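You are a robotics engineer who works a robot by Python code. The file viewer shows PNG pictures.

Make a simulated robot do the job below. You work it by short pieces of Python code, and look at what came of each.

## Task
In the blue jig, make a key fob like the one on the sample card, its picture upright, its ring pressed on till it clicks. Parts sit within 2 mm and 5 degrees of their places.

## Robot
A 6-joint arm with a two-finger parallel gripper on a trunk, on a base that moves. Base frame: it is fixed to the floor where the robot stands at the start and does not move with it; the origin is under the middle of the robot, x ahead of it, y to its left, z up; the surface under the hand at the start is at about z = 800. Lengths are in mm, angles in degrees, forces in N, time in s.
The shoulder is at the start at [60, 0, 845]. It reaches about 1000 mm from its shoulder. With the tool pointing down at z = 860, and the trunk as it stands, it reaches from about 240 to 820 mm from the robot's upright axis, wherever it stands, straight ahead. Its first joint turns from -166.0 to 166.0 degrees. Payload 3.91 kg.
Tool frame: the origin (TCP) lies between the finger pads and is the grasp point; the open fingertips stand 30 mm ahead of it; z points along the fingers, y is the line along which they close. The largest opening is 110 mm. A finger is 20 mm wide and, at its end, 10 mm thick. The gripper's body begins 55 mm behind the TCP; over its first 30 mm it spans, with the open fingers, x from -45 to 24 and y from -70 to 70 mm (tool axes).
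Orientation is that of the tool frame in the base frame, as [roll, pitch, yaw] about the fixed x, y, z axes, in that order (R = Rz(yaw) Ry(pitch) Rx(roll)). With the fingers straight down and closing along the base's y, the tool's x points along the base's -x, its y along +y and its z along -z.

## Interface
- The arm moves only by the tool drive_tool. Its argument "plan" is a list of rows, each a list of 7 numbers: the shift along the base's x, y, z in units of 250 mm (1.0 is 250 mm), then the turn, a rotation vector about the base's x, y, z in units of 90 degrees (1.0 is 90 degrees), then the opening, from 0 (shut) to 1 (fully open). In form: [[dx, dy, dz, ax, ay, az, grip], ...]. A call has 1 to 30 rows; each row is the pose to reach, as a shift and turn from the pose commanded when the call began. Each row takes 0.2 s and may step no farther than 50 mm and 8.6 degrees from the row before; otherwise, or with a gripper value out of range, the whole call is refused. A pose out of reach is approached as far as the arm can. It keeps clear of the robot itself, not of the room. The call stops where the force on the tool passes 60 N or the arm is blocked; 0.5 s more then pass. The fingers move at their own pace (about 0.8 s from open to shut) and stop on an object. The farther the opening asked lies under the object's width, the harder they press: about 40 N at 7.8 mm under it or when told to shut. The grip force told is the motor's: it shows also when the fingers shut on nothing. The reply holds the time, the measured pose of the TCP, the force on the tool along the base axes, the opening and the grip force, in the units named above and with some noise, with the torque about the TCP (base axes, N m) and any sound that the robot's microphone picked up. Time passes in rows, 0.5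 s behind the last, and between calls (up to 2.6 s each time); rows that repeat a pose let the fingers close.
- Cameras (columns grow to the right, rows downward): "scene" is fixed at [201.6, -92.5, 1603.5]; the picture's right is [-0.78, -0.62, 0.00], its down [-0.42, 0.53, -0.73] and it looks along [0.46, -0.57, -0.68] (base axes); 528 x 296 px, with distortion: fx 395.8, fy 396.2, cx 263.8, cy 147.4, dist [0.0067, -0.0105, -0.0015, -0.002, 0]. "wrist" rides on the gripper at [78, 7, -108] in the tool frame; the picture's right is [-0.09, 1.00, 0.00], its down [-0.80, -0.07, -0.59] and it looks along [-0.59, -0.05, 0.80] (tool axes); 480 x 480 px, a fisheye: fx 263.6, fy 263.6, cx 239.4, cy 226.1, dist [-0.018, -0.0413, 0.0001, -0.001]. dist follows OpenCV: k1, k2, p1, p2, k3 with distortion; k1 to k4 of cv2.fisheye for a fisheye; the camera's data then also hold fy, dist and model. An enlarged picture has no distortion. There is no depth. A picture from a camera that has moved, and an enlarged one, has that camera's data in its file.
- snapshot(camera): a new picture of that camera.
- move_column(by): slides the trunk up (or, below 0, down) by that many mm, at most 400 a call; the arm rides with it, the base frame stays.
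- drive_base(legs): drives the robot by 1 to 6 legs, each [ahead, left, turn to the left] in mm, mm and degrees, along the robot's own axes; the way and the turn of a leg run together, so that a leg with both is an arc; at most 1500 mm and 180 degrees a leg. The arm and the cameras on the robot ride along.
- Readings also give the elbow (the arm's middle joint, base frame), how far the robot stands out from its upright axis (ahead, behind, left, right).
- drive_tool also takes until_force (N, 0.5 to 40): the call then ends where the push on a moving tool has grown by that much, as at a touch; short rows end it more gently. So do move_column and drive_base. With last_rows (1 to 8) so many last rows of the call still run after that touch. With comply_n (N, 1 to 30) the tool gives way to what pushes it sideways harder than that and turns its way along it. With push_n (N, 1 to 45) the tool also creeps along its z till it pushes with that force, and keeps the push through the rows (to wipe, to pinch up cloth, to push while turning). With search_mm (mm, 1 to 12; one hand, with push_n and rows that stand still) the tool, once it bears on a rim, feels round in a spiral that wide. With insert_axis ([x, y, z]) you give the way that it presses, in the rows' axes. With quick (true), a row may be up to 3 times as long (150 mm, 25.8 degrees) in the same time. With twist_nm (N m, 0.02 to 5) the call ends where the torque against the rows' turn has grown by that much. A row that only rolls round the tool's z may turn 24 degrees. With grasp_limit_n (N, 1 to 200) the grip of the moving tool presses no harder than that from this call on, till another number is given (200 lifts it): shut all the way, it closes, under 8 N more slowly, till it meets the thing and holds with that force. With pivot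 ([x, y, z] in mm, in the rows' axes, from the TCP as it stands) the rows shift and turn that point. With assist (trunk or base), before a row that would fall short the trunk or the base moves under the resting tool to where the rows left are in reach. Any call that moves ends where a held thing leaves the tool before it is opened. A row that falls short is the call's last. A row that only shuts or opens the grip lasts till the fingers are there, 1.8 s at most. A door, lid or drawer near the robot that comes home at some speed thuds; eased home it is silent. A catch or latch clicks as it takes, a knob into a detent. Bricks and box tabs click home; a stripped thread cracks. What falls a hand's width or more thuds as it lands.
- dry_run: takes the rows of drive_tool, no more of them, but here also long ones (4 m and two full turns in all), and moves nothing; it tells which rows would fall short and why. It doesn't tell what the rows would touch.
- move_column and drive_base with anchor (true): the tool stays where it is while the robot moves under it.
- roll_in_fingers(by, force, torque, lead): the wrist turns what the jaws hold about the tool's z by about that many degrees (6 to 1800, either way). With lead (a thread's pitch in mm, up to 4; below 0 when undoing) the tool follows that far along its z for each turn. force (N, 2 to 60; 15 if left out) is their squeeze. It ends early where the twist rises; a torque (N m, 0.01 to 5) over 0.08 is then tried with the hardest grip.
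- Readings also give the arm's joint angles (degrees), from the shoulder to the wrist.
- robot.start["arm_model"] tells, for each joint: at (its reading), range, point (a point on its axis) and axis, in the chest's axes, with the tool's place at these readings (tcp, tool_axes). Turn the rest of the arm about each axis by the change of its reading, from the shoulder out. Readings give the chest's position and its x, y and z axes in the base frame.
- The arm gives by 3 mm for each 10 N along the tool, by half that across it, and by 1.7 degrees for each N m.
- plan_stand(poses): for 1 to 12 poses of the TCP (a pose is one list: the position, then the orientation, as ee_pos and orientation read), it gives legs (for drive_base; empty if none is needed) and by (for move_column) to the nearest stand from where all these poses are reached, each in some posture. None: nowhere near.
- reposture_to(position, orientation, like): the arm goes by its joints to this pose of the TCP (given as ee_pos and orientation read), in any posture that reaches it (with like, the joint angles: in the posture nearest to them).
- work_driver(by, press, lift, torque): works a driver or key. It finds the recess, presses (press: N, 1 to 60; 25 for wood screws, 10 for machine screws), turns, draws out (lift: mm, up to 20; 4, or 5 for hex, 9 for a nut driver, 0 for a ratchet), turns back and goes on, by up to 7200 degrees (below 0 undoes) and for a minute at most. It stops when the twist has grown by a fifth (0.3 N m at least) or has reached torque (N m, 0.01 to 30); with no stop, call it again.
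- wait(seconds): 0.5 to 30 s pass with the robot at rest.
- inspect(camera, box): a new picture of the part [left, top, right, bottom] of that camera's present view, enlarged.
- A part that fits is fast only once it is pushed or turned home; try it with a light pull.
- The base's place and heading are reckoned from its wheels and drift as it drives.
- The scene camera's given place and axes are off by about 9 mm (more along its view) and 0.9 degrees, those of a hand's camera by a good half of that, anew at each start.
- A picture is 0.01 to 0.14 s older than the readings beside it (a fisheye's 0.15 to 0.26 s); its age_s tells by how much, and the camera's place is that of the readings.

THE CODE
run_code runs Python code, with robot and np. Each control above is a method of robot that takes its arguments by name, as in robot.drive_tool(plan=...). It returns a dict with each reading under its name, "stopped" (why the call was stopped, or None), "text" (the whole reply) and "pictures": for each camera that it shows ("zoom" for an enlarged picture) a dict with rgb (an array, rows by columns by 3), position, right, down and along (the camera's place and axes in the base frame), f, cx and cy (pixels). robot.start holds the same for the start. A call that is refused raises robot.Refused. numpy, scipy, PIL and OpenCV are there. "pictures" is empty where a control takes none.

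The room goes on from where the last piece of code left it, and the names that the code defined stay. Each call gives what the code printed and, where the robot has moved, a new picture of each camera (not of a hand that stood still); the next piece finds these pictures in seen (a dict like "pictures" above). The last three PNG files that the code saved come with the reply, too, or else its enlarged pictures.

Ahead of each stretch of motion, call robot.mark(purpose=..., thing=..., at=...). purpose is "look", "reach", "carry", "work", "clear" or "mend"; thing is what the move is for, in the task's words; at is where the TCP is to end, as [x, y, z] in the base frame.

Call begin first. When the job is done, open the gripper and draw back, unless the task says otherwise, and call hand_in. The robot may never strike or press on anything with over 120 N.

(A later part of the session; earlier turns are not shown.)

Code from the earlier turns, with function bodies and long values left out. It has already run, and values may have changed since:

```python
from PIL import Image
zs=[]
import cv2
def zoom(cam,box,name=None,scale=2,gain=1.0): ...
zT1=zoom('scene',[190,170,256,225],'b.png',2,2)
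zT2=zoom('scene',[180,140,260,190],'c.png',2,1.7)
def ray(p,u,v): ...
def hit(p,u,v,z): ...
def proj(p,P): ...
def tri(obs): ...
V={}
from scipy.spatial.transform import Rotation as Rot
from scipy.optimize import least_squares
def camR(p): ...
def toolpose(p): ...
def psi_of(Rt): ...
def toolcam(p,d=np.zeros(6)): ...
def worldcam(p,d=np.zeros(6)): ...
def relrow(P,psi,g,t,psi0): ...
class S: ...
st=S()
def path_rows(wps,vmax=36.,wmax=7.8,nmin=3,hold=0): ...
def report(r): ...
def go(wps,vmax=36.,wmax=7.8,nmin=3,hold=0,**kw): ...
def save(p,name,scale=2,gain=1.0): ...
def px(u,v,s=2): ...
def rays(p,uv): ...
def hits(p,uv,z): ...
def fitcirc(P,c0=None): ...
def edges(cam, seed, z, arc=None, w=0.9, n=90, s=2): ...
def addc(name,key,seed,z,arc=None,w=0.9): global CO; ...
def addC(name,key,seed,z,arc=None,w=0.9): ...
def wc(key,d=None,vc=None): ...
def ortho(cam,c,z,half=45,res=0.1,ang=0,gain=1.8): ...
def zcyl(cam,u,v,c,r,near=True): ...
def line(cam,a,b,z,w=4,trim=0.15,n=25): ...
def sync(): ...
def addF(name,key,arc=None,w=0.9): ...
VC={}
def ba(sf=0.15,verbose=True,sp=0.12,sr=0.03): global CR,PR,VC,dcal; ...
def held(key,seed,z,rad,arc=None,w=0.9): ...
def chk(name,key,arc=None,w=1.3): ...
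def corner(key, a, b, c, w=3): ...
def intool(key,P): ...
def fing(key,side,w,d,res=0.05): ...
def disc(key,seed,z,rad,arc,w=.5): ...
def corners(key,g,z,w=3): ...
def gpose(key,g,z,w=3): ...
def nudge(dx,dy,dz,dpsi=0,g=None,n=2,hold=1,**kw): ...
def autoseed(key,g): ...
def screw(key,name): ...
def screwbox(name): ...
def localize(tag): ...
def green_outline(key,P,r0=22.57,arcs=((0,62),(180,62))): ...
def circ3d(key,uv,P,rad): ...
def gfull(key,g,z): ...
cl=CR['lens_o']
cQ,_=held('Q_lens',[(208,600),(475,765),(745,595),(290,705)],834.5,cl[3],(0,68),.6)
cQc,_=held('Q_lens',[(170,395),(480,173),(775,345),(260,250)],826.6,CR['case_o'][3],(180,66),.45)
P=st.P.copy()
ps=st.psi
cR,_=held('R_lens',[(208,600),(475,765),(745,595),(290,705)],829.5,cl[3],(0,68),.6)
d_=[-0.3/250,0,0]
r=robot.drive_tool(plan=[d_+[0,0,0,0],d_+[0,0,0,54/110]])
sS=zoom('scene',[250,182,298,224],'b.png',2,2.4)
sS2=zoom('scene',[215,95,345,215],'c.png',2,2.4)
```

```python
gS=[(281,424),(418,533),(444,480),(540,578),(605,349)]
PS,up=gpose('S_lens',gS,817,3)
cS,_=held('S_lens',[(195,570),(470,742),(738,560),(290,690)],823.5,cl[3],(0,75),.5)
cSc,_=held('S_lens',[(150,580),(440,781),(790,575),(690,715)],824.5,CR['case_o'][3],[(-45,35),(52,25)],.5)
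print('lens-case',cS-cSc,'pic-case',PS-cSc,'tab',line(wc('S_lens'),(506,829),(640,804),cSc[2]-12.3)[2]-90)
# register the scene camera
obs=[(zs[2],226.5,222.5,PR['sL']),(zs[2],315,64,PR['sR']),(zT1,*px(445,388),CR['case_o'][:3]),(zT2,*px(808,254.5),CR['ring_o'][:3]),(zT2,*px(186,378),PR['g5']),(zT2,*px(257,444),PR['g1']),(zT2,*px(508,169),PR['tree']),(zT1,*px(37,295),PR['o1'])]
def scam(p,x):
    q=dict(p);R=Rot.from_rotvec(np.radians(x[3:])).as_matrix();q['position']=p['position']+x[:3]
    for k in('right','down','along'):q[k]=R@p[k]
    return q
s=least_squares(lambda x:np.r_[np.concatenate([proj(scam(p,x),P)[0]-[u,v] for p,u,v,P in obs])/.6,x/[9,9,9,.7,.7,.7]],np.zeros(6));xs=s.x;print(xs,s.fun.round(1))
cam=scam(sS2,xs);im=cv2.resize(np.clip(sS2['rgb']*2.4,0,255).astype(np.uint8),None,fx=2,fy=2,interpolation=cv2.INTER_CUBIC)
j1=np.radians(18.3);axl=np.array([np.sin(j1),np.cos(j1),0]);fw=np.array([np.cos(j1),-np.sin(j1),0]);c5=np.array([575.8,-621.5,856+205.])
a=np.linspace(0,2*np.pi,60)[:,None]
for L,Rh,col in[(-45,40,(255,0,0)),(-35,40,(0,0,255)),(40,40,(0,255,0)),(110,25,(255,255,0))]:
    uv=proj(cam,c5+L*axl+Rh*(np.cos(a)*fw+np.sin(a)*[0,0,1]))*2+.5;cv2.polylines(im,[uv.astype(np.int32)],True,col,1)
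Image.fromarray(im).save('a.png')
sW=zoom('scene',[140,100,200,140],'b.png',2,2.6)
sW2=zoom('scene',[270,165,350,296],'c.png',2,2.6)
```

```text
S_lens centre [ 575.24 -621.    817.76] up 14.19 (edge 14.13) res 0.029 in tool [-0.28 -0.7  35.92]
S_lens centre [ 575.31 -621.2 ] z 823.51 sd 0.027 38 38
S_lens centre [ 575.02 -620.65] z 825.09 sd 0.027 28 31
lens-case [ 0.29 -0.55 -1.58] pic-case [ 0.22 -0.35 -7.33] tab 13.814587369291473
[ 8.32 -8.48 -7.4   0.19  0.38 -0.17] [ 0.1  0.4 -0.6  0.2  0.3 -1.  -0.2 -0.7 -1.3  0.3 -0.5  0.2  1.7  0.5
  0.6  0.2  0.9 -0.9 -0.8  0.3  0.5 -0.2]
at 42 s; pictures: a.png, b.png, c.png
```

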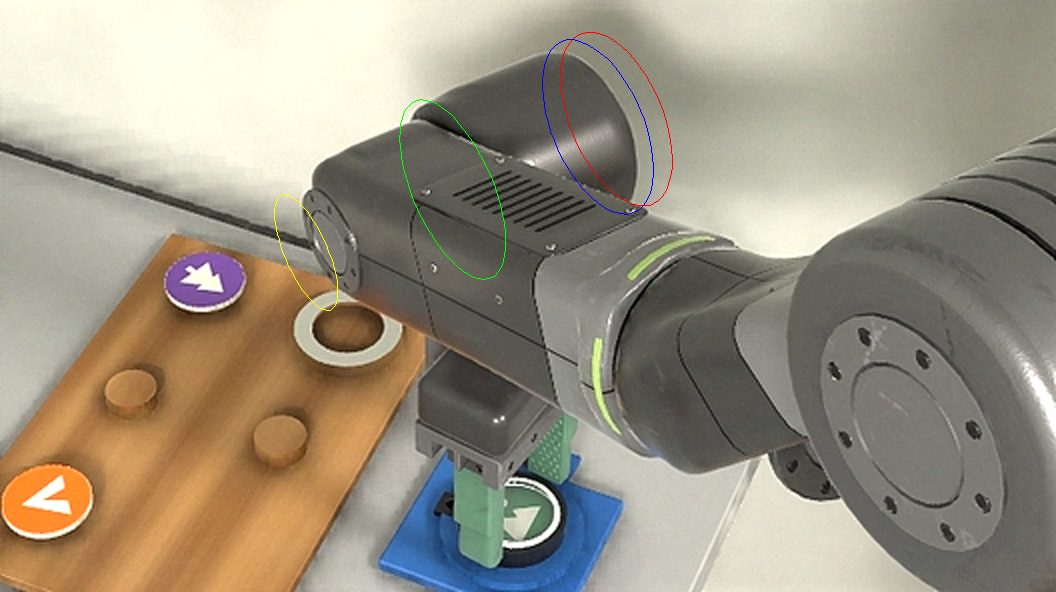

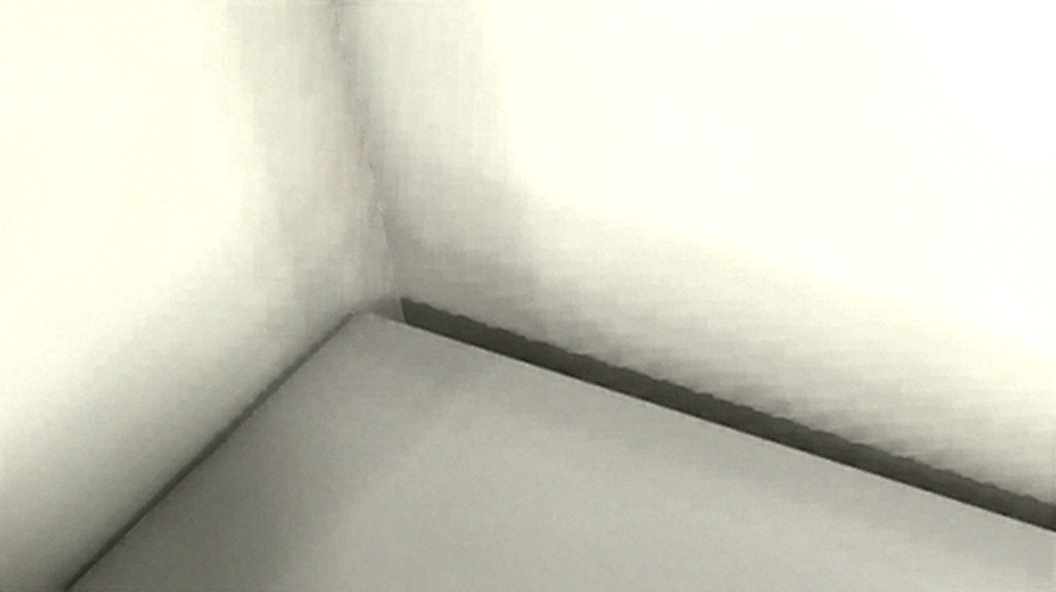

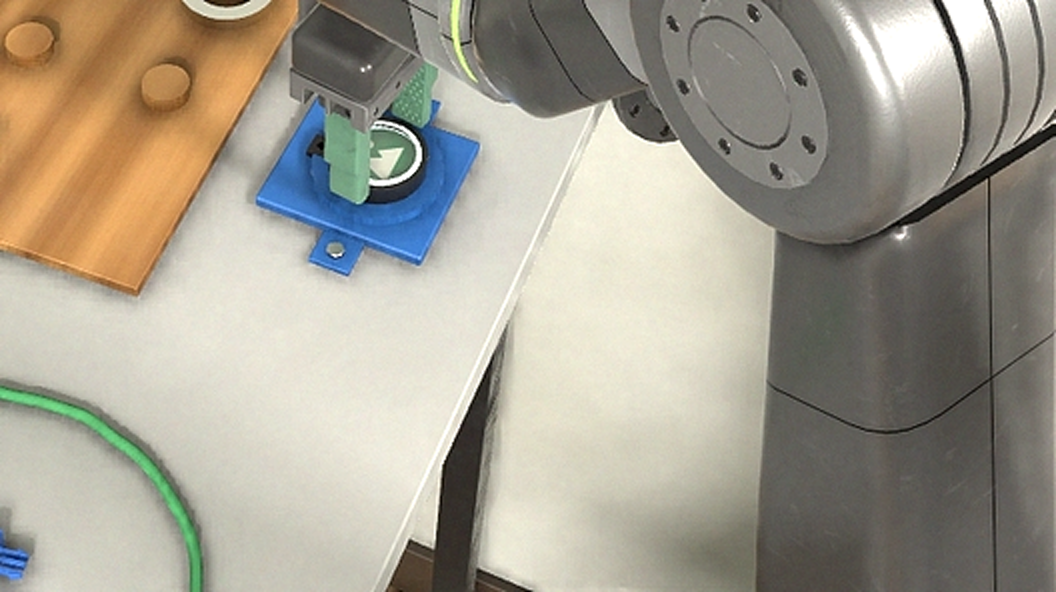

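```python
robot.mark(purpose='reach',thing='key fob ring',at=[732.2,-674.1,842.6])
st.P=np.array([575.6,-620.5,855.6])
r=go([(580,-620.5,876,-2,58),(650,-632,890,-42,68),(722,-665,878,-74,72),(732.2,-674.1,855,-76.3,72)],vmax=30,wmax=8.2,hold=2)
V['T_ring']=zoom('wrist',[170,118,305,253],'a.png',2,1.7)
sT=zoom('scene',[170,70,300,200],'b.png',2,2.4)
```

```text
t 45.6 stop None | cmd [ 732.2 -674.1  855. ] -76.3 | cam-derived [ 730.02 -674.18  854.62] [-76.39   0.07  -0.11] | ee [730.0, -675.1, 854.3] [-180.0, 0.0, 103.6]
   F [1.0, -0.1, -0.1] T [-0.03, 0.05, 0.03] w 71.8 gf 0.1 J [18.4, 49.0, 0.0, 49.9, 0.0, 81.2, 58.0] chest [83.2, -412.1, 844.8]
   extra {'mean force': [0.04, -0.08, -0.39], "joints allow a turn about the tool's z of": [110.0, -230.0]}
at 46 s; pictures: scene, wrist, a.png, b.png
```

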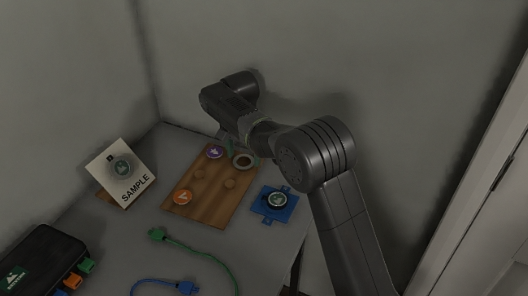

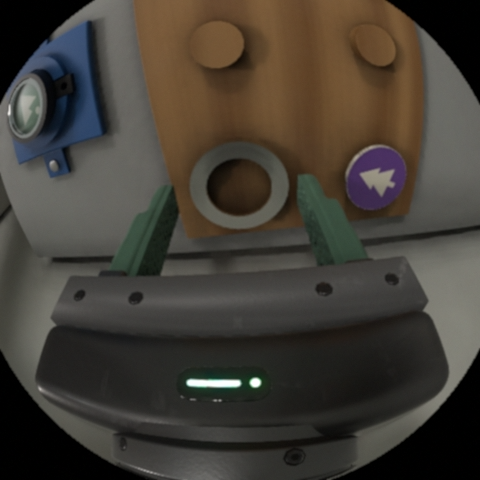

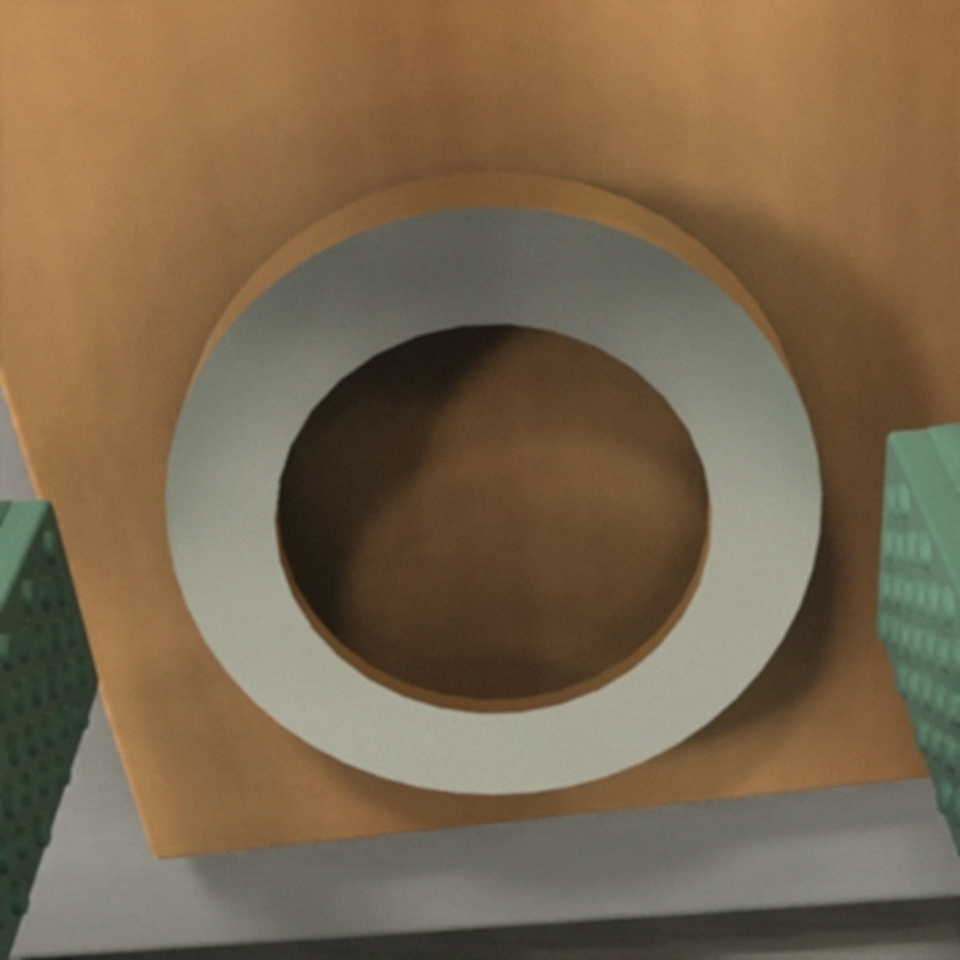

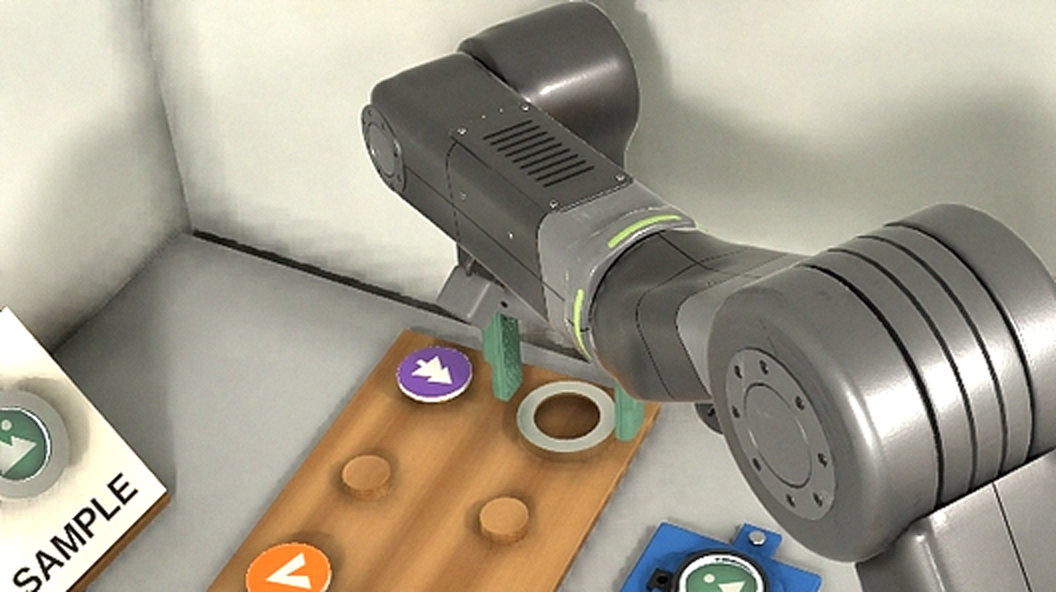

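```python
RO,RI=CR['ring_o'][3],CR['ring_i'][3]
cT,_=held('T_ring',[(166,505),(495,206),(822,500),(495,795)],818,RO,None,.6)
cT2,_=held('T_ring',[(276,515),(495,324),(712,515),(495,713)],818,RI,None,.6)
print(intool('T_ring',cT)[0],intool('T_ring',cT2)[0],cT-st.meas)
print('height',zcyl(wc('T_ring'),495,171,cT,RO)-cT[2],'plate',zcyl(wc('T_ring'),495,699,cT,RI,False)-cT[2])
```

```text
T_ring centre [ 731.53 -673.91] z 818.53 sd 0.024 88 90
T_ring centre [ 731.5  -673.74] z 818.80 sd 0.035 89 90
[-0.13  1.6  36.09] [ 0.04  1.61 35.81] [  1.51   0.27 -36.09]
height -9.666070155963666 plate -2.5056181672784987
at 46 s; pictures: none, as the robot has not moved
```

```python
st.P=np.array([732.2-1.5,-674.1-.3,818.8+36.0]);P=st.P.copy()
rows,q=path_rows([(P[0]+1.4,P[1]+.3,P[2]-6,st.psi,70),(P[0]+1.4,P[1]+.3,P[2]-12.2,st.psi,66)],vmax=5)
rows.append(rows[-1][:6]+[0])
r=robot.drive_tool(plan=[[float(x) for x in w] for w in rows],grasp_limit_n=40)
st.P=np.array(q[:3]);st.g=0;report(r)
V['U_ring']=zoom('wrist',[168,126,308,266],'a.png',2,1.7)
```

```text
t 47.6 stop None | cmd [ 732.1 -674.1  842.6] -76.3 | cam-derived [ 733.45 -673.77  842.6 ] [-76.32   0.01  -0.11] | ee [733.4, -674.3, 841.4] [-179.9, 0.1, 103.6]
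   F [-0.6, 0.2, 0.4] T [-0.01, 0.01, 0.03] w 60.1 gf 39.7 J [18.3, 49.6, 0.0, 50.6, -0.1, 79.8, 58.1] chest [83.2, -412.1, 844.8]
   extra {"joints allow a turn about the tool's z of": [110.0, -230.0]}
at 48 s; pictures: scene, wrist, a.png
```

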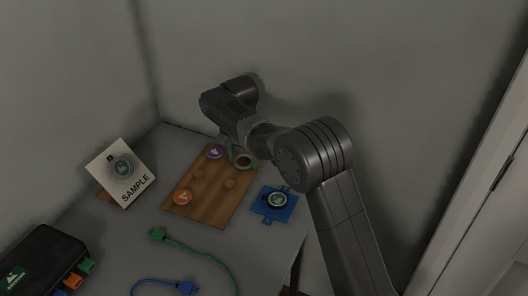

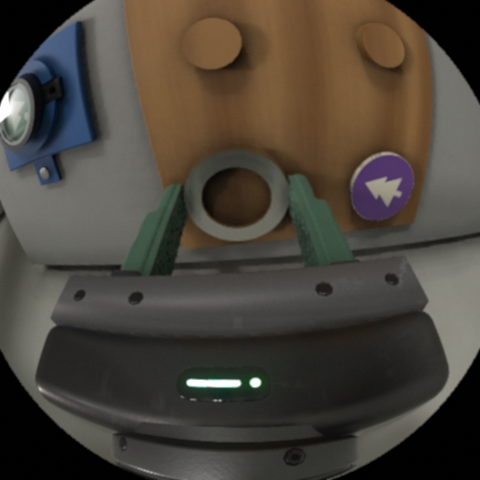

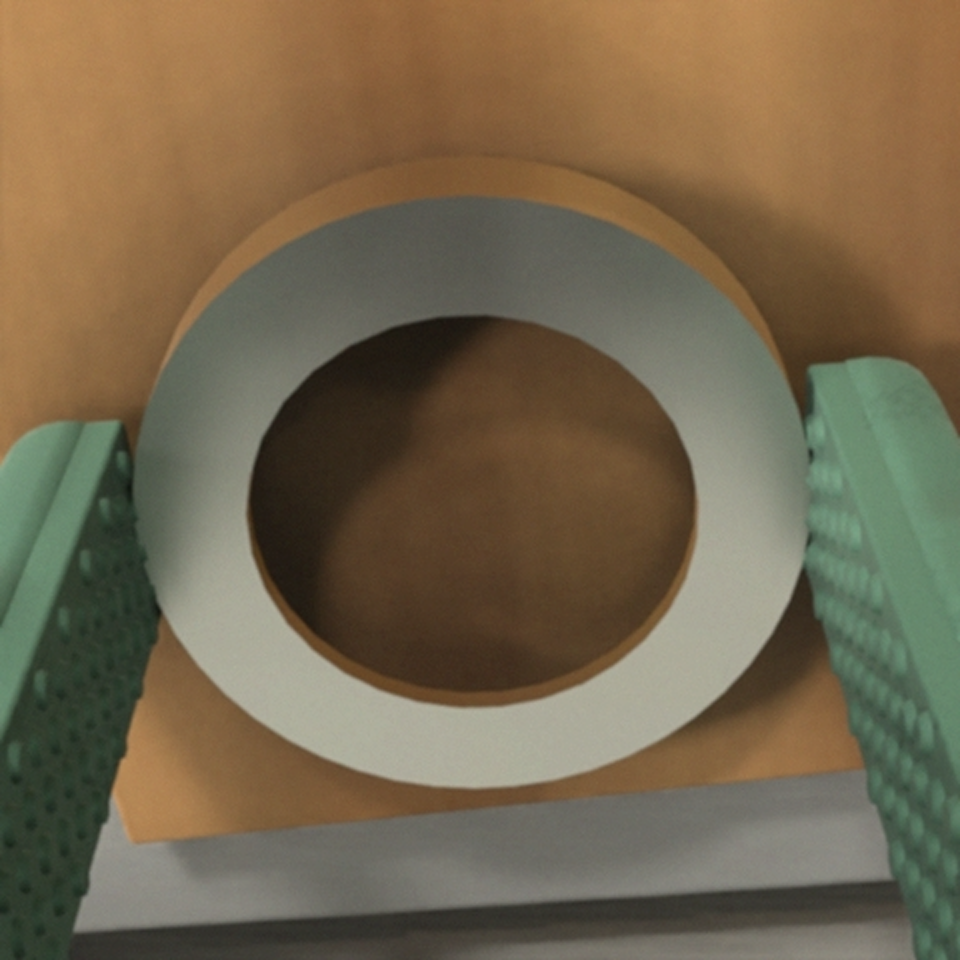

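```python
ro=[(132,490),(470,195),(808,470),(475,789)];ri=[(247,505),(472,315),(698,505),(472,707)]
cU,_=held('U_ring',ro,819,RO,[(0,70),(180,70)],.6);cU2,_=held('U_ring',ri,819,RI,None,.6)
print(intool('U_ring',cU)[0],intool('U_ring',cU2)[0],'height',zcyl(wc('U_ring'),470,156,cU,RO)-cU[2])
robot.mark(purpose='carry',thing='ring onto the key fob case',at=[575.8,-620.5,856])
r=go([(727,-671,866,-76.3,0),(655,-647,886,-76.3,0),(581,-622,878,-76.3,0),(575.8,-620.5,863.5,-76.3,0)],vmax=28,hold=2)
V['W_ring']=zoom('wrist',[168,126,308,266],'a.png',2,1.7)
V['W_jig']=zoom('wrist',[150,70,330,260],'b.png',2,1.7)
sW=zoom('scene',[250,182,298,224],'c.png',2,2.4)
```

```text
U_ring centre [ 733.5 -674.1] z 819.01 sd 0.027 69 72
U_ring centre [ 733.48 -673.9 ] z 819.27 sd 0.034 89 90
[-0.33  0.02 23.59] [-0.13  0.04 23.33] height -9.547759009028596
t 50.8 stop None | cmd [ 575.8 -620.5  863.5] -76.3 | cam-derived [ 575.53 -620.95  862.54] [-76.32  -0.02  -0.18] | ee [576.4, -619.8, 861.6] [-179.9, 0.1, 103.6]
   F [-0.8, -0.7, -0.8] T [0.01, -0.01, -0.02] w 60.1 gf 39.9 J [18.1, 28.3, 0.0, 83.4, -0.1, 68.5, 58.3] chest [82.7, -411.9, 844.8]
   extra {'mean force': [0.36, -0.07, -0.15], "joints allow a turn about the tool's z of": [110.0, -230.0]}
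at 51 s; pictures: scene, wrist, a.png, b.png, c.png
```

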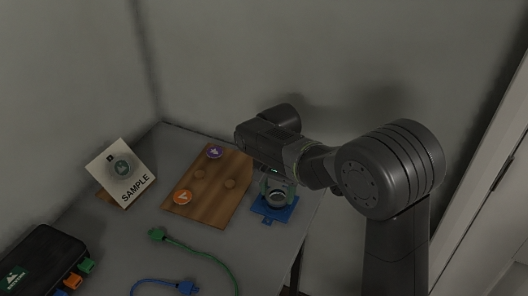

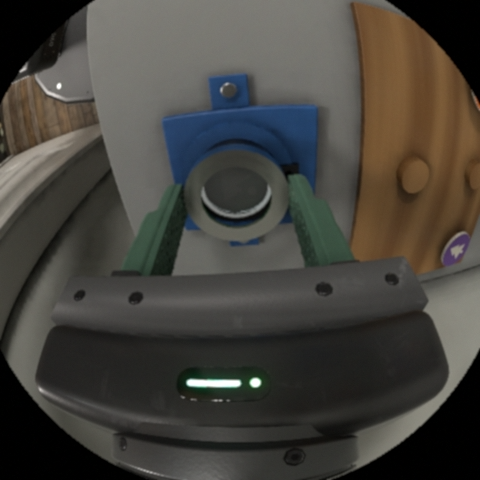

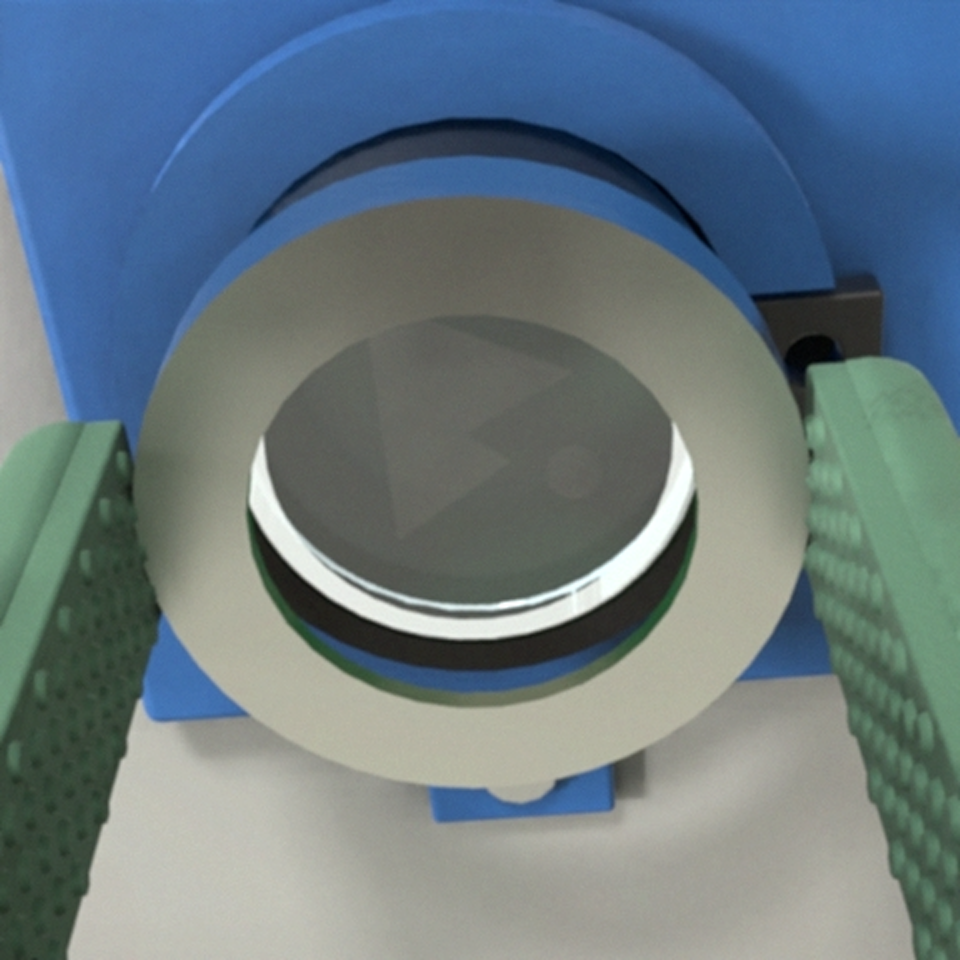

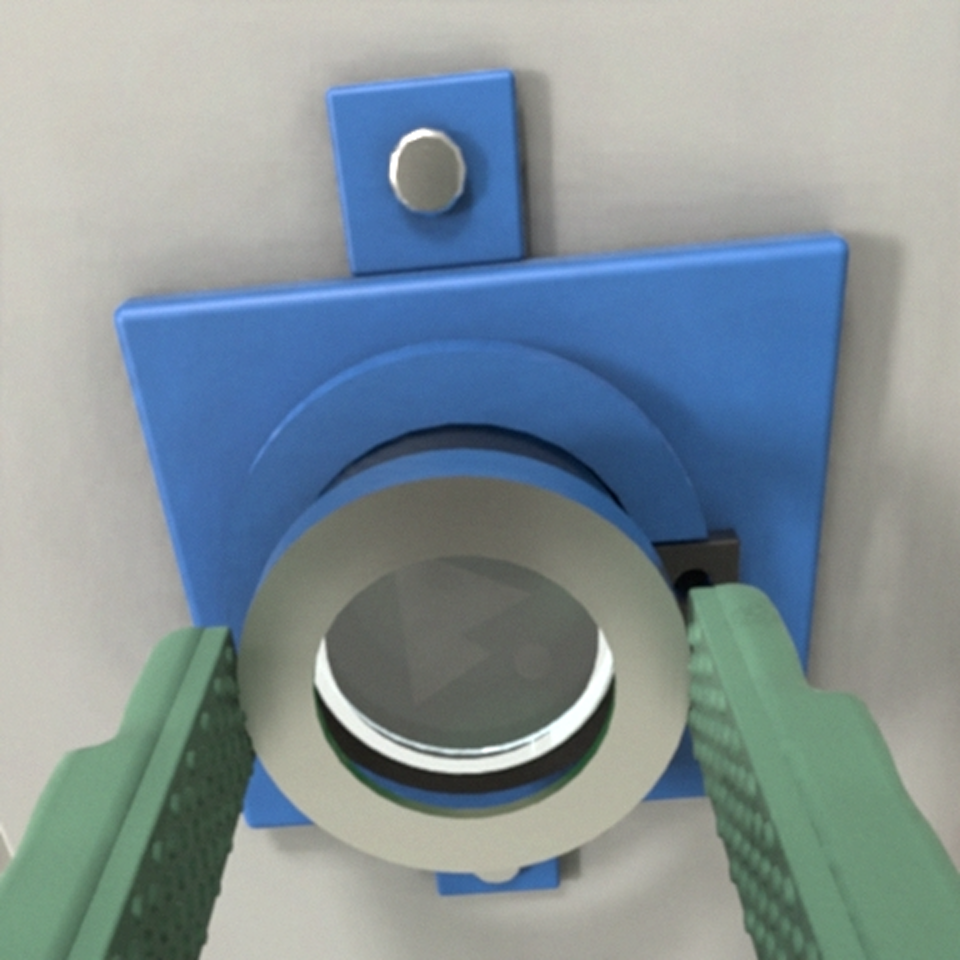

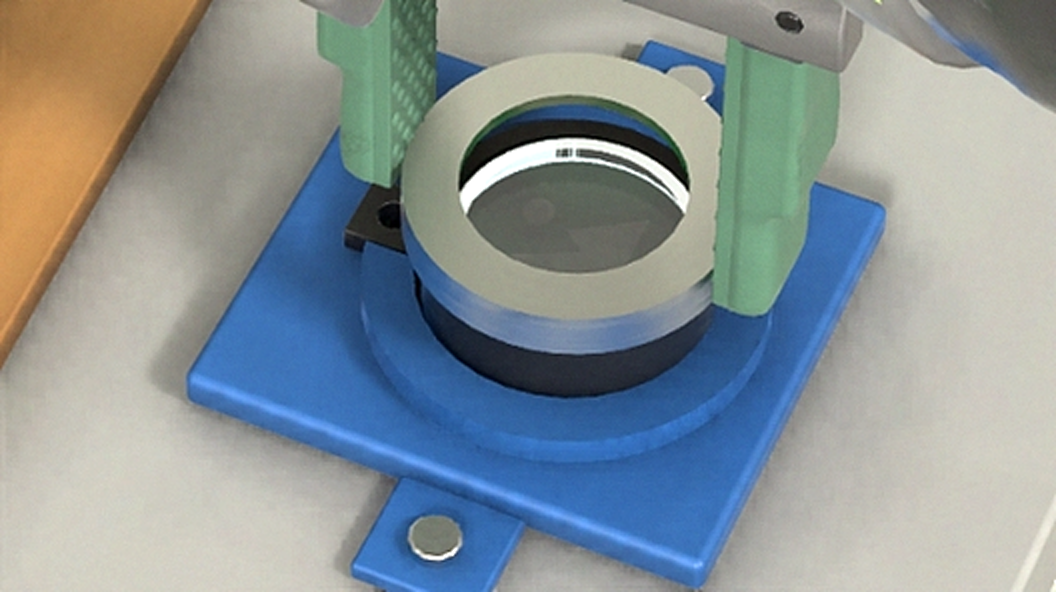

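```python
def loc2(tag):
    VC[tag]=np.zeros(6)
    for n in('sL','sR'): V[tag+'_'+n]=zoom('wrist',screwbox(n))
    a,ra=screw(tag+'_sL','sL');ua=proj(wc(tag+'_sL'),a)[0];off=(a-PR['sL'])[:2]
    cj=CR['jig_i']
    uj=edges(wc(tag+'_ring'),(cj[0]+off[0],cj[1]+off[1],cj[3]),cj[2],(180,42),1.0)[0]
    us=edges(wc(tag+'_sR'),(PR['sR'][0]+off[0],PR['sR'][1]+off[1],4.75),PR['sR'][2],(0,55),1.2,n=60)[0]
    def f(x):
        v=np.r_[x,0,0,0];H=hits(wc(tag+'_ring',None,v),uj,cj[2]);G=hits(wc(tag+'_sR',None,v),us,PR['sR'][2])
        return np.r_[(hit(wc(tag+'_sL',None,v),*ua,PR['sL'][2])-PR['sL'])[:2],.3*(np.linalg.norm(H[:,:2]-cj[:2],axis=1)-cj[3]),.3*(np.linalg.norm(G[:,:2]-PR['sR'][:2],axis=1)-4.8)]
    s=least_squares(f,np.zeros(3));VC[tag]=np.r_[s.x,0,0,0];print(tag,'corr',s.x,'res',np.abs(s.fun).max(),ra,'tool',intool(tag+'_sL',a)[1:])
loc2('W')
cW,_=held('W_ring',ro,839,RO,[(0,70),(180,70)],.6);cW2,_=held('W_ring',ri,839,RI,(180,100),.6);print(intool('W_ring',cW)[0])
uv,c,sd,k,n=edges(wc('W_ring'),[(330,636),(470,670),(625,635)],826.68,(0,30),.5)
H=hits(wc('W_ring'),uv,826.68);cc2=least_squares(lambda x:np.linalg.norm(H[:,:2]-x,axis=1)-CR['case_o'][3],c[:2]).x
print('case',cc2,sd,'needed',cc2-cW[:2],'gap',cW[2]-9.5-826.68)
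save(V['W_sR'],'a.png',1,1.6)
```

```text
W corr [ 0.73 -0.26  1.78] res 0.09706768982744052 4.653880147861629 tool (array([ 576.26, -621.21,  864.33]), array([-76.32,  -0.02,  -0.18]))
W_ring centre [ 576.28 -621.53] z 840.73 sd 0.031 69 72
W_ring centre [ 576.29 -621.53] z 840.56 sd 0.049 45 51
[-0.31  0.02 23.59]
case [ 575.79 -620.68] 0.018907302016683464 needed [-0.49  0.84] gap 4.554652609241771
at 51 s; pictures: a.png
```

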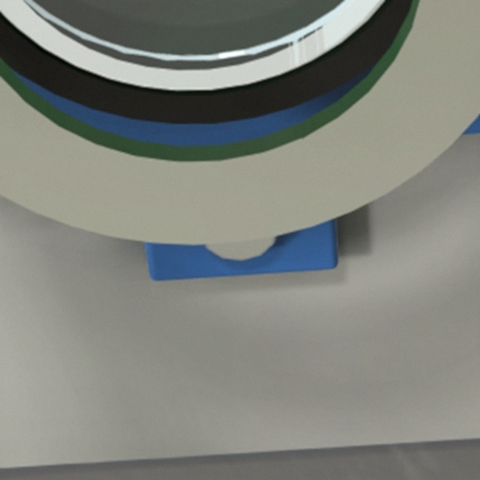

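```python
st.P=np.array([576.26,-621.21,864.33]);P=st.P.copy();ps=st.psi
r=go([(P[0]-.45,P[1]+1.0,P[2]-2.5,ps,0),(P[0]-.45,P[1]+1.0,P[2]-12.5,ps,0)],vmax=2.4,until_force=4)
V['X_ring']=zoom('wrist',[168,126,308,266],'a.png',2,1.7)
sX=zoom('scene',[250,182,298,224],'c.png',2,2.4)
loc2('X')
cX,_=held('X_ring',ro,st.meas[2]+VC['X'][2]-23.6,RO,[(0,70),(180,70)],.6);print(intool('X_ring',cX)[0],'top above rim',cX[2]-826.68)
```

```text
t 53.3 stop stopped in row 9: the force on the tool changed by as much as was asked; the commanded pose now lies on the row's line, as far along as the tool got | cmd [ 575.81 -620.21  851.83] -76.3 | cam-derived [ 575.9  -618.78  853.29] [-76.35   0.02  -0.16] | ee [577.0, -619.7, 851.5] [-179.9, 0.1, 103.6]
   F [-0.3, -0.2, -0.5] T [-0.01, -0.03, 0.03] w 60.1 gf 40.1 J [17.9, 28.9, 0.0, 84.3, -0.1, 67.0, 58.5] chest [82.7, -411.9, 844.8]
   extra {"joints allow a turn about the tool's z of": [110.0, -230.0], 'heard': 'snap', 'stopped in row 9': "the force on the tool changed by as much as was asked; the commanded pose now lies on the row's line, as far along as the tool got"}
time_s: 53.3
ee_pos: [577.0, -619.7, 851.5]
orientation: [-179.9, 0.1, 103.6]
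ft_force: [-0.3, -0.2, -0.5]
wrist_torque: [-0.01, -0.03, 0.03]
width: 60.1
gripper_force: 40.1
joint angles: [17.9, 28.9, 0.0, 84.3, -0.1, 67.0, 58.5]
elbow: [298.1, -461.8, 1245.2]
joints allow a turn about the tool's z of: [110.0, -230.0]
trunk travel left (down, up): [-260.0, 280.0]
robot x, y, heading: [85.0, -414.4, -0.2]
stands out: [563.0, 280.0, 280.0, 280.0]
chest position: [82.7, -411.9, 844.8]
chest axes: [[1.0, -0.001, -0.001], [0.001, 1.0, 0.0006], [0.001, -0.0006, 1.0]]
heard: snap
stopped in row 9: the force on the tool changed by as much as was asked; the commanded pose now lies on the row's line, as far along as the tool got
X corr [ 0.5  -0.14  0.4 ] res 0.4305752244579029 4.724561436645557 tool (array([ 576.4 , -618.92,  853.69]), array([-76.35,   0.02,  -0.16]))
X_ring centre [ 576.32 -618.47] z 831.64 sd 0.158 72 72
[ 0.45  0.1  22.05] top above rim 4.958199377749679
at 53 s; pictures: scene, wrist, a.png, c.png
```

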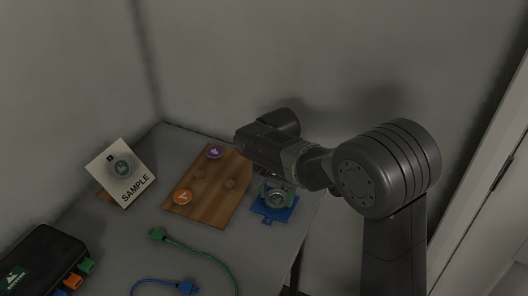

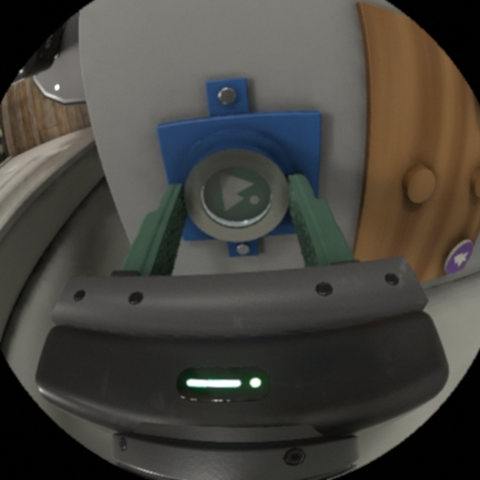

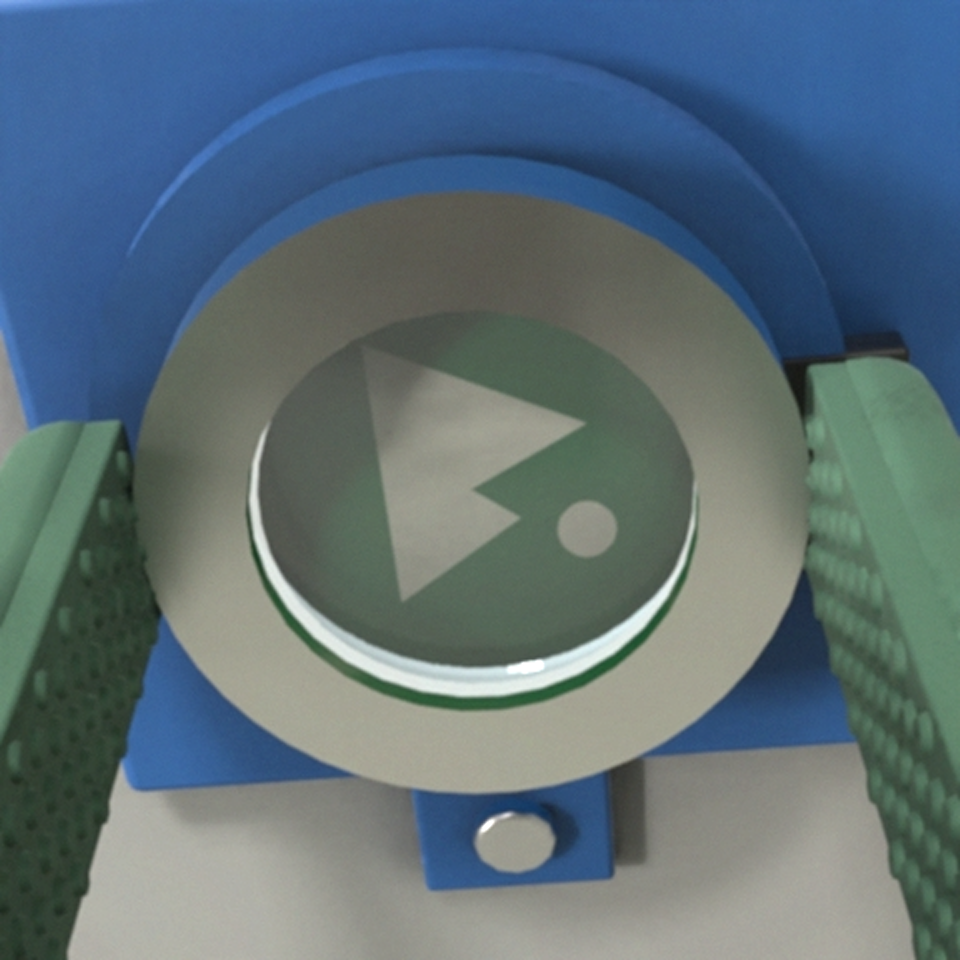

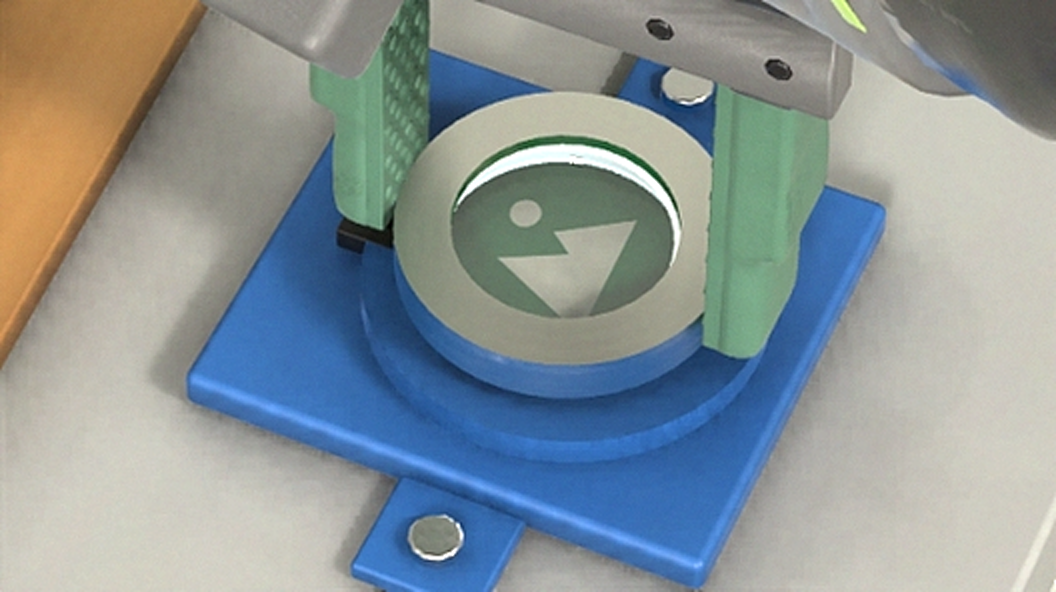

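```python
localize('X')
def ringpose(key,ro,ri,z):
    cam=wc(key)
    uo=edges(cam,ro,z,[(0,72),(180,72)],.7)[0];ui=edges(cam,ri,z,(0,70),.45)[0]
    c,_=fitcirc(hits(cam,uo,z));P=cam['position']+(np.array([c[0],c[1],z])-cam['position'])*RO/c[2]
    P,t,sd=circ3d(key,uo,P,RO);print(key,'ring',P,'normal tilt',t,'sd %.3f'%sd,'in tool',intool(key,P)[0]);return P
ringpose('W_ring',ro,ri,840.7)
roX=[(132,490),(470,191),(808,470),(475,794)];riX=[(246,505),(472,311),(699,505),(472,711)]
ringpose('X_ring',roX,riX,830)
gX=[(402,604),(522,519),(472,489),(588,424),(361,344)]
gpose('X_ring',gX,819.5,3)
a=cv2.resize(np.clip(sS['rgb']*2.6,0,255).astype(np.uint8)[70:150,150:250],None,fx=5,fy=5,interpolation=cv2.INTER_CUBIC)
b=cv2.resize(np.clip(sX['rgb']*2.6,0,255).astype(np.uint8)[70:150,150:250],None,fx=5,fy=5,interpolation=cv2.INTER_CUBIC)
Image.fromarray(np.hstack([a,b])).save('a.png')
```

```text
X screw radii 4.73 4.85 corr [ 0.62 -0.39  0.26 -0.06] tool (array([ 576.51, -619.17,  853.55]), array([-76.41,   0.02,  -0.16]))
W_ring ring [ 576.3  -621.54  840.7 ] normal tilt [0.1  0.02] sd 0.036 in tool [-0.33  0.03 23.63]
X_ring ring [ 576.52 -619.37  830.05] normal tilt [-0.4   1.68] sd 0.085 in tool [-0.2   0.03 23.5 ]
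X_ring centre [ 576.69 -618.35  821.48] up 14.70 (edge 14.41) res 0.162 in tool [ 0.75  0.45 32.07]
at 53 s; pictures: a.png
```

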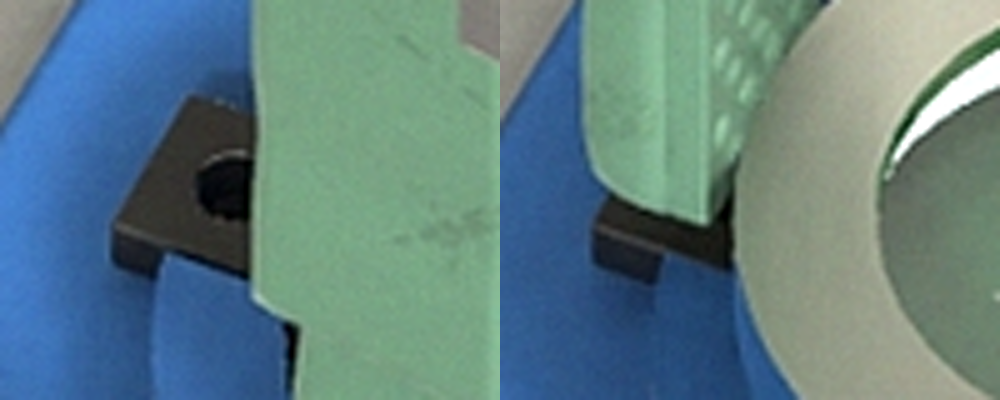

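```python
robot.mark(purpose='work',thing='press the ring home on the key fob',at=[576.2,-619.9,852.7])
st.P=np.array([576.5,-619.2,853.55]);P=st.P.copy();ps=st.psi
r=go([(P[0]-.3,P[1]-.7,P[2]-1.0,ps,0),(P[0]-.3,P[1]-.7,P[2]-6.5,ps,0)],vmax=1.4,until_force=12)
V['Y_ring']=zoom('wrist',[168,126,308,266],'a.png',2,1.7)
sY=zoom('scene',[250,182,298,224],'c.png',2,2.4)
localize('Y')
PY=ringpose('Y_ring',ro,ri,829.2)
```

```text
t 55.0 stop None | cmd [ 576.2  -619.9   847.05] -76.3 | cam-derived [ 575.87 -620.19  853.03] [-76.35  -0.03   0.03] | ee [575.7, -622.1, 851.7] [-180.0, 0.2, 103.6]
   F [-0.7, -1.4, 11.0] T [0.07, 0.01, 0.0] w 60.1 gf 39.5 J [18.1, 29.0, 0.0, 84.3, -0.1, 66.6, 58.3] chest [83.5, -410.3, 844.1]
   extra {"joints allow a turn about the tool's z of": [110.0, -230.0]}
Y screw radii 4.75 4.87 corr [ 0.16 -0.33 -0.49 -0.08] tool (array([ 576.03, -620.52,  852.54]), array([-76.43,  -0.03,   0.03]))
Y_ring ring [ 576.14 -620.8   829.03] normal tilt [-0.09 -0.01] sd 0.025 in tool [-0.29  0.03 23.51]
at 55 s; pictures: scene, wrist, a.png, c.png
```

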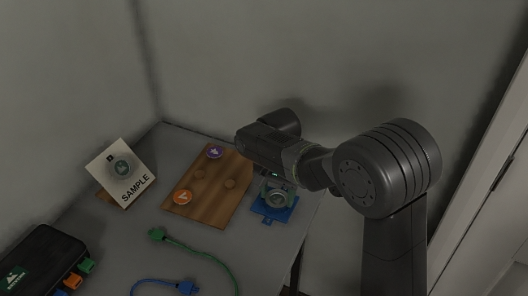

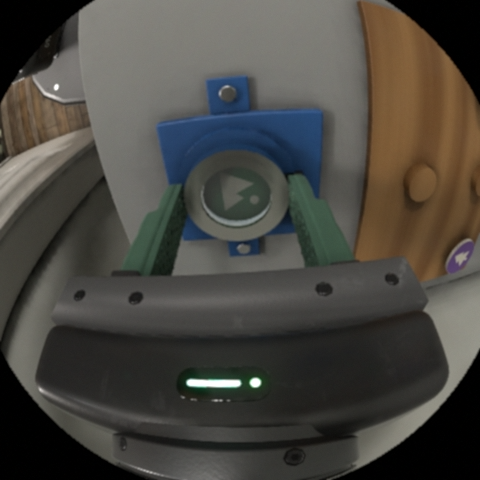

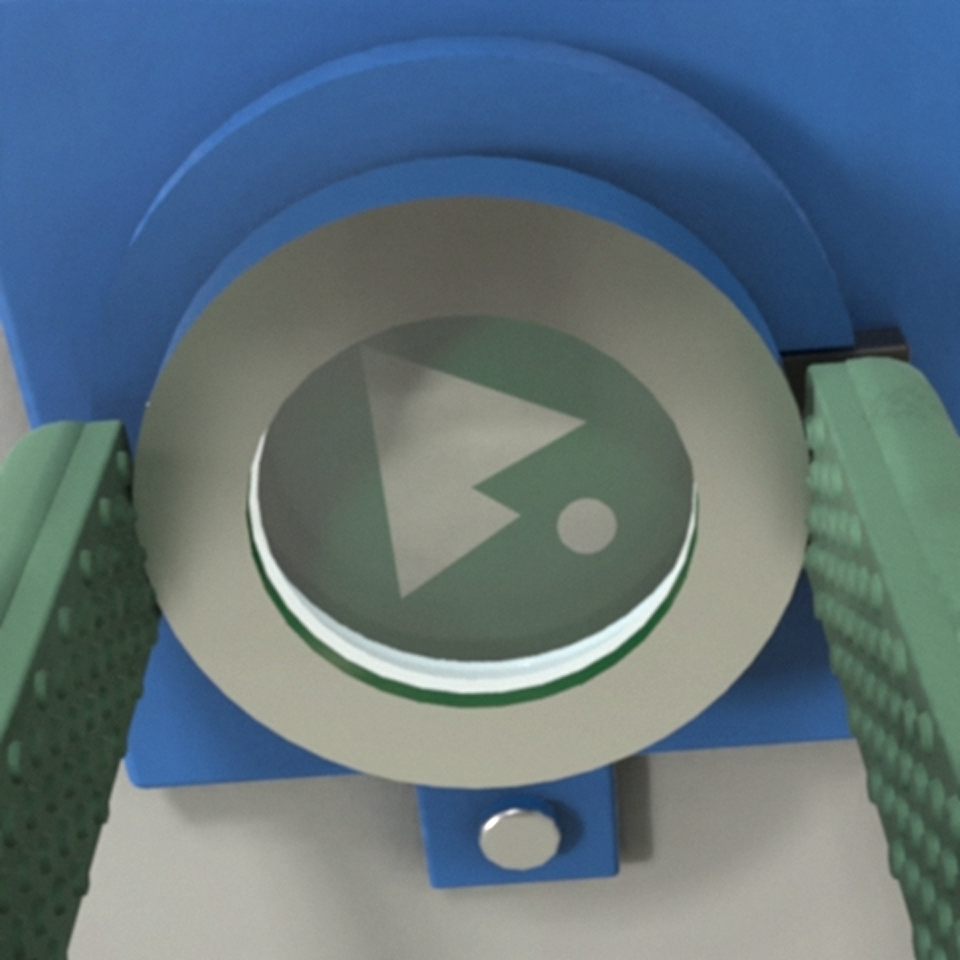

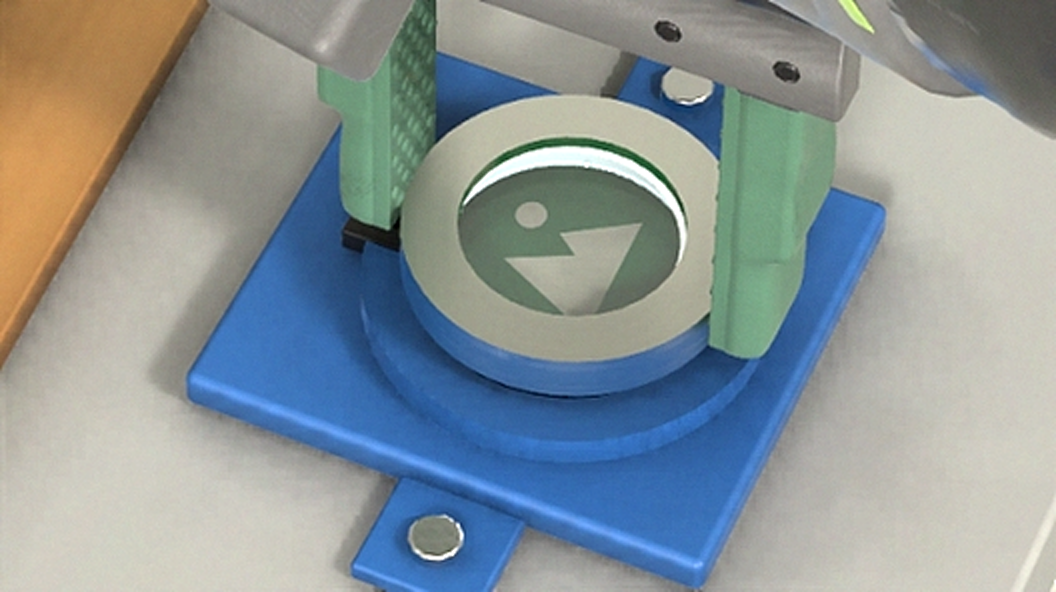

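```python
gY=[(401,599),(521,516),(471,487),(588,422),(360,344)]
pY,_=gpose('Y_ring',gY,819.5,3);print('picture rel ring',pY-PY)
robot.mark(purpose='work',thing='light pull on the ring to check it holds',at=[576.2,-619.9,855.3])
r=go([(576.2,-619.8,855.3,st.psi,0)],vmax=3,hold=2)
V['Z_ring']=zoom('wrist',[168,126,308,266],'a.png',2,1.7)
sZ=zoom('scene',[250,182,298,224],'c.png',2,2.4)
localize('Z')
PZ=ringpose('Z_ring',ro,ri,832)
pZ,_=gpose('Z_ring',gY,822.3,3);print('picture rel ring',pZ-PZ)
```

```text
Y_ring centre [ 576.34 -620.21  819.14] up 14.71 (edge 14.67) res 0.046 in tool [ 0.24  0.36 33.4 ]
picture rel ring [ 0.2   0.59 -9.89]
t 56.3 stop None | cmd [ 576.2 -619.8  855.3] -76.3 | cam-derived [ 575.5  -619.83  855.83] [-76.44  -0.02  -0.05] | ee [575.0, -622.5, 854.4] [-179.9, -0.1, 103.6]
   F [-0.1, -0.3, -0.6] T [-0.02, 0.03, 0.02] w 60.1 gf 39.8 J [18.1, 28.7, 0.0, 84.2, -0.1, 67.2, 58.3] chest [84.5, -411.0, 844.1]
   extra {'mean force': [0.2, -0.07, -0.3], "joints allow a turn about the tool's z of": [110.0, -230.0]}
Z screw radii 4.74 4.89 corr [ 0.3  -0.43 -0.83  0.02] tool (array([ 575.8 , -620.26,  855.  ]), array([-76.42,  -0.02,  -0.05]))
Z_ring ring [ 575.88 -620.56  831.47] normal tilt [ 0.03 -0.06] sd 0.025 in tool [-0.3   0.03 23.53]
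Z_ring centre [ 576.06 -619.96  821.55] up 14.78 (edge 14.74) res 0.046 in tool [ 0.24  0.36 33.45]
picture rel ring [ 0.18  0.6  -9.92]
at 56 s; pictures: scene, wrist, a.png, c.png
```

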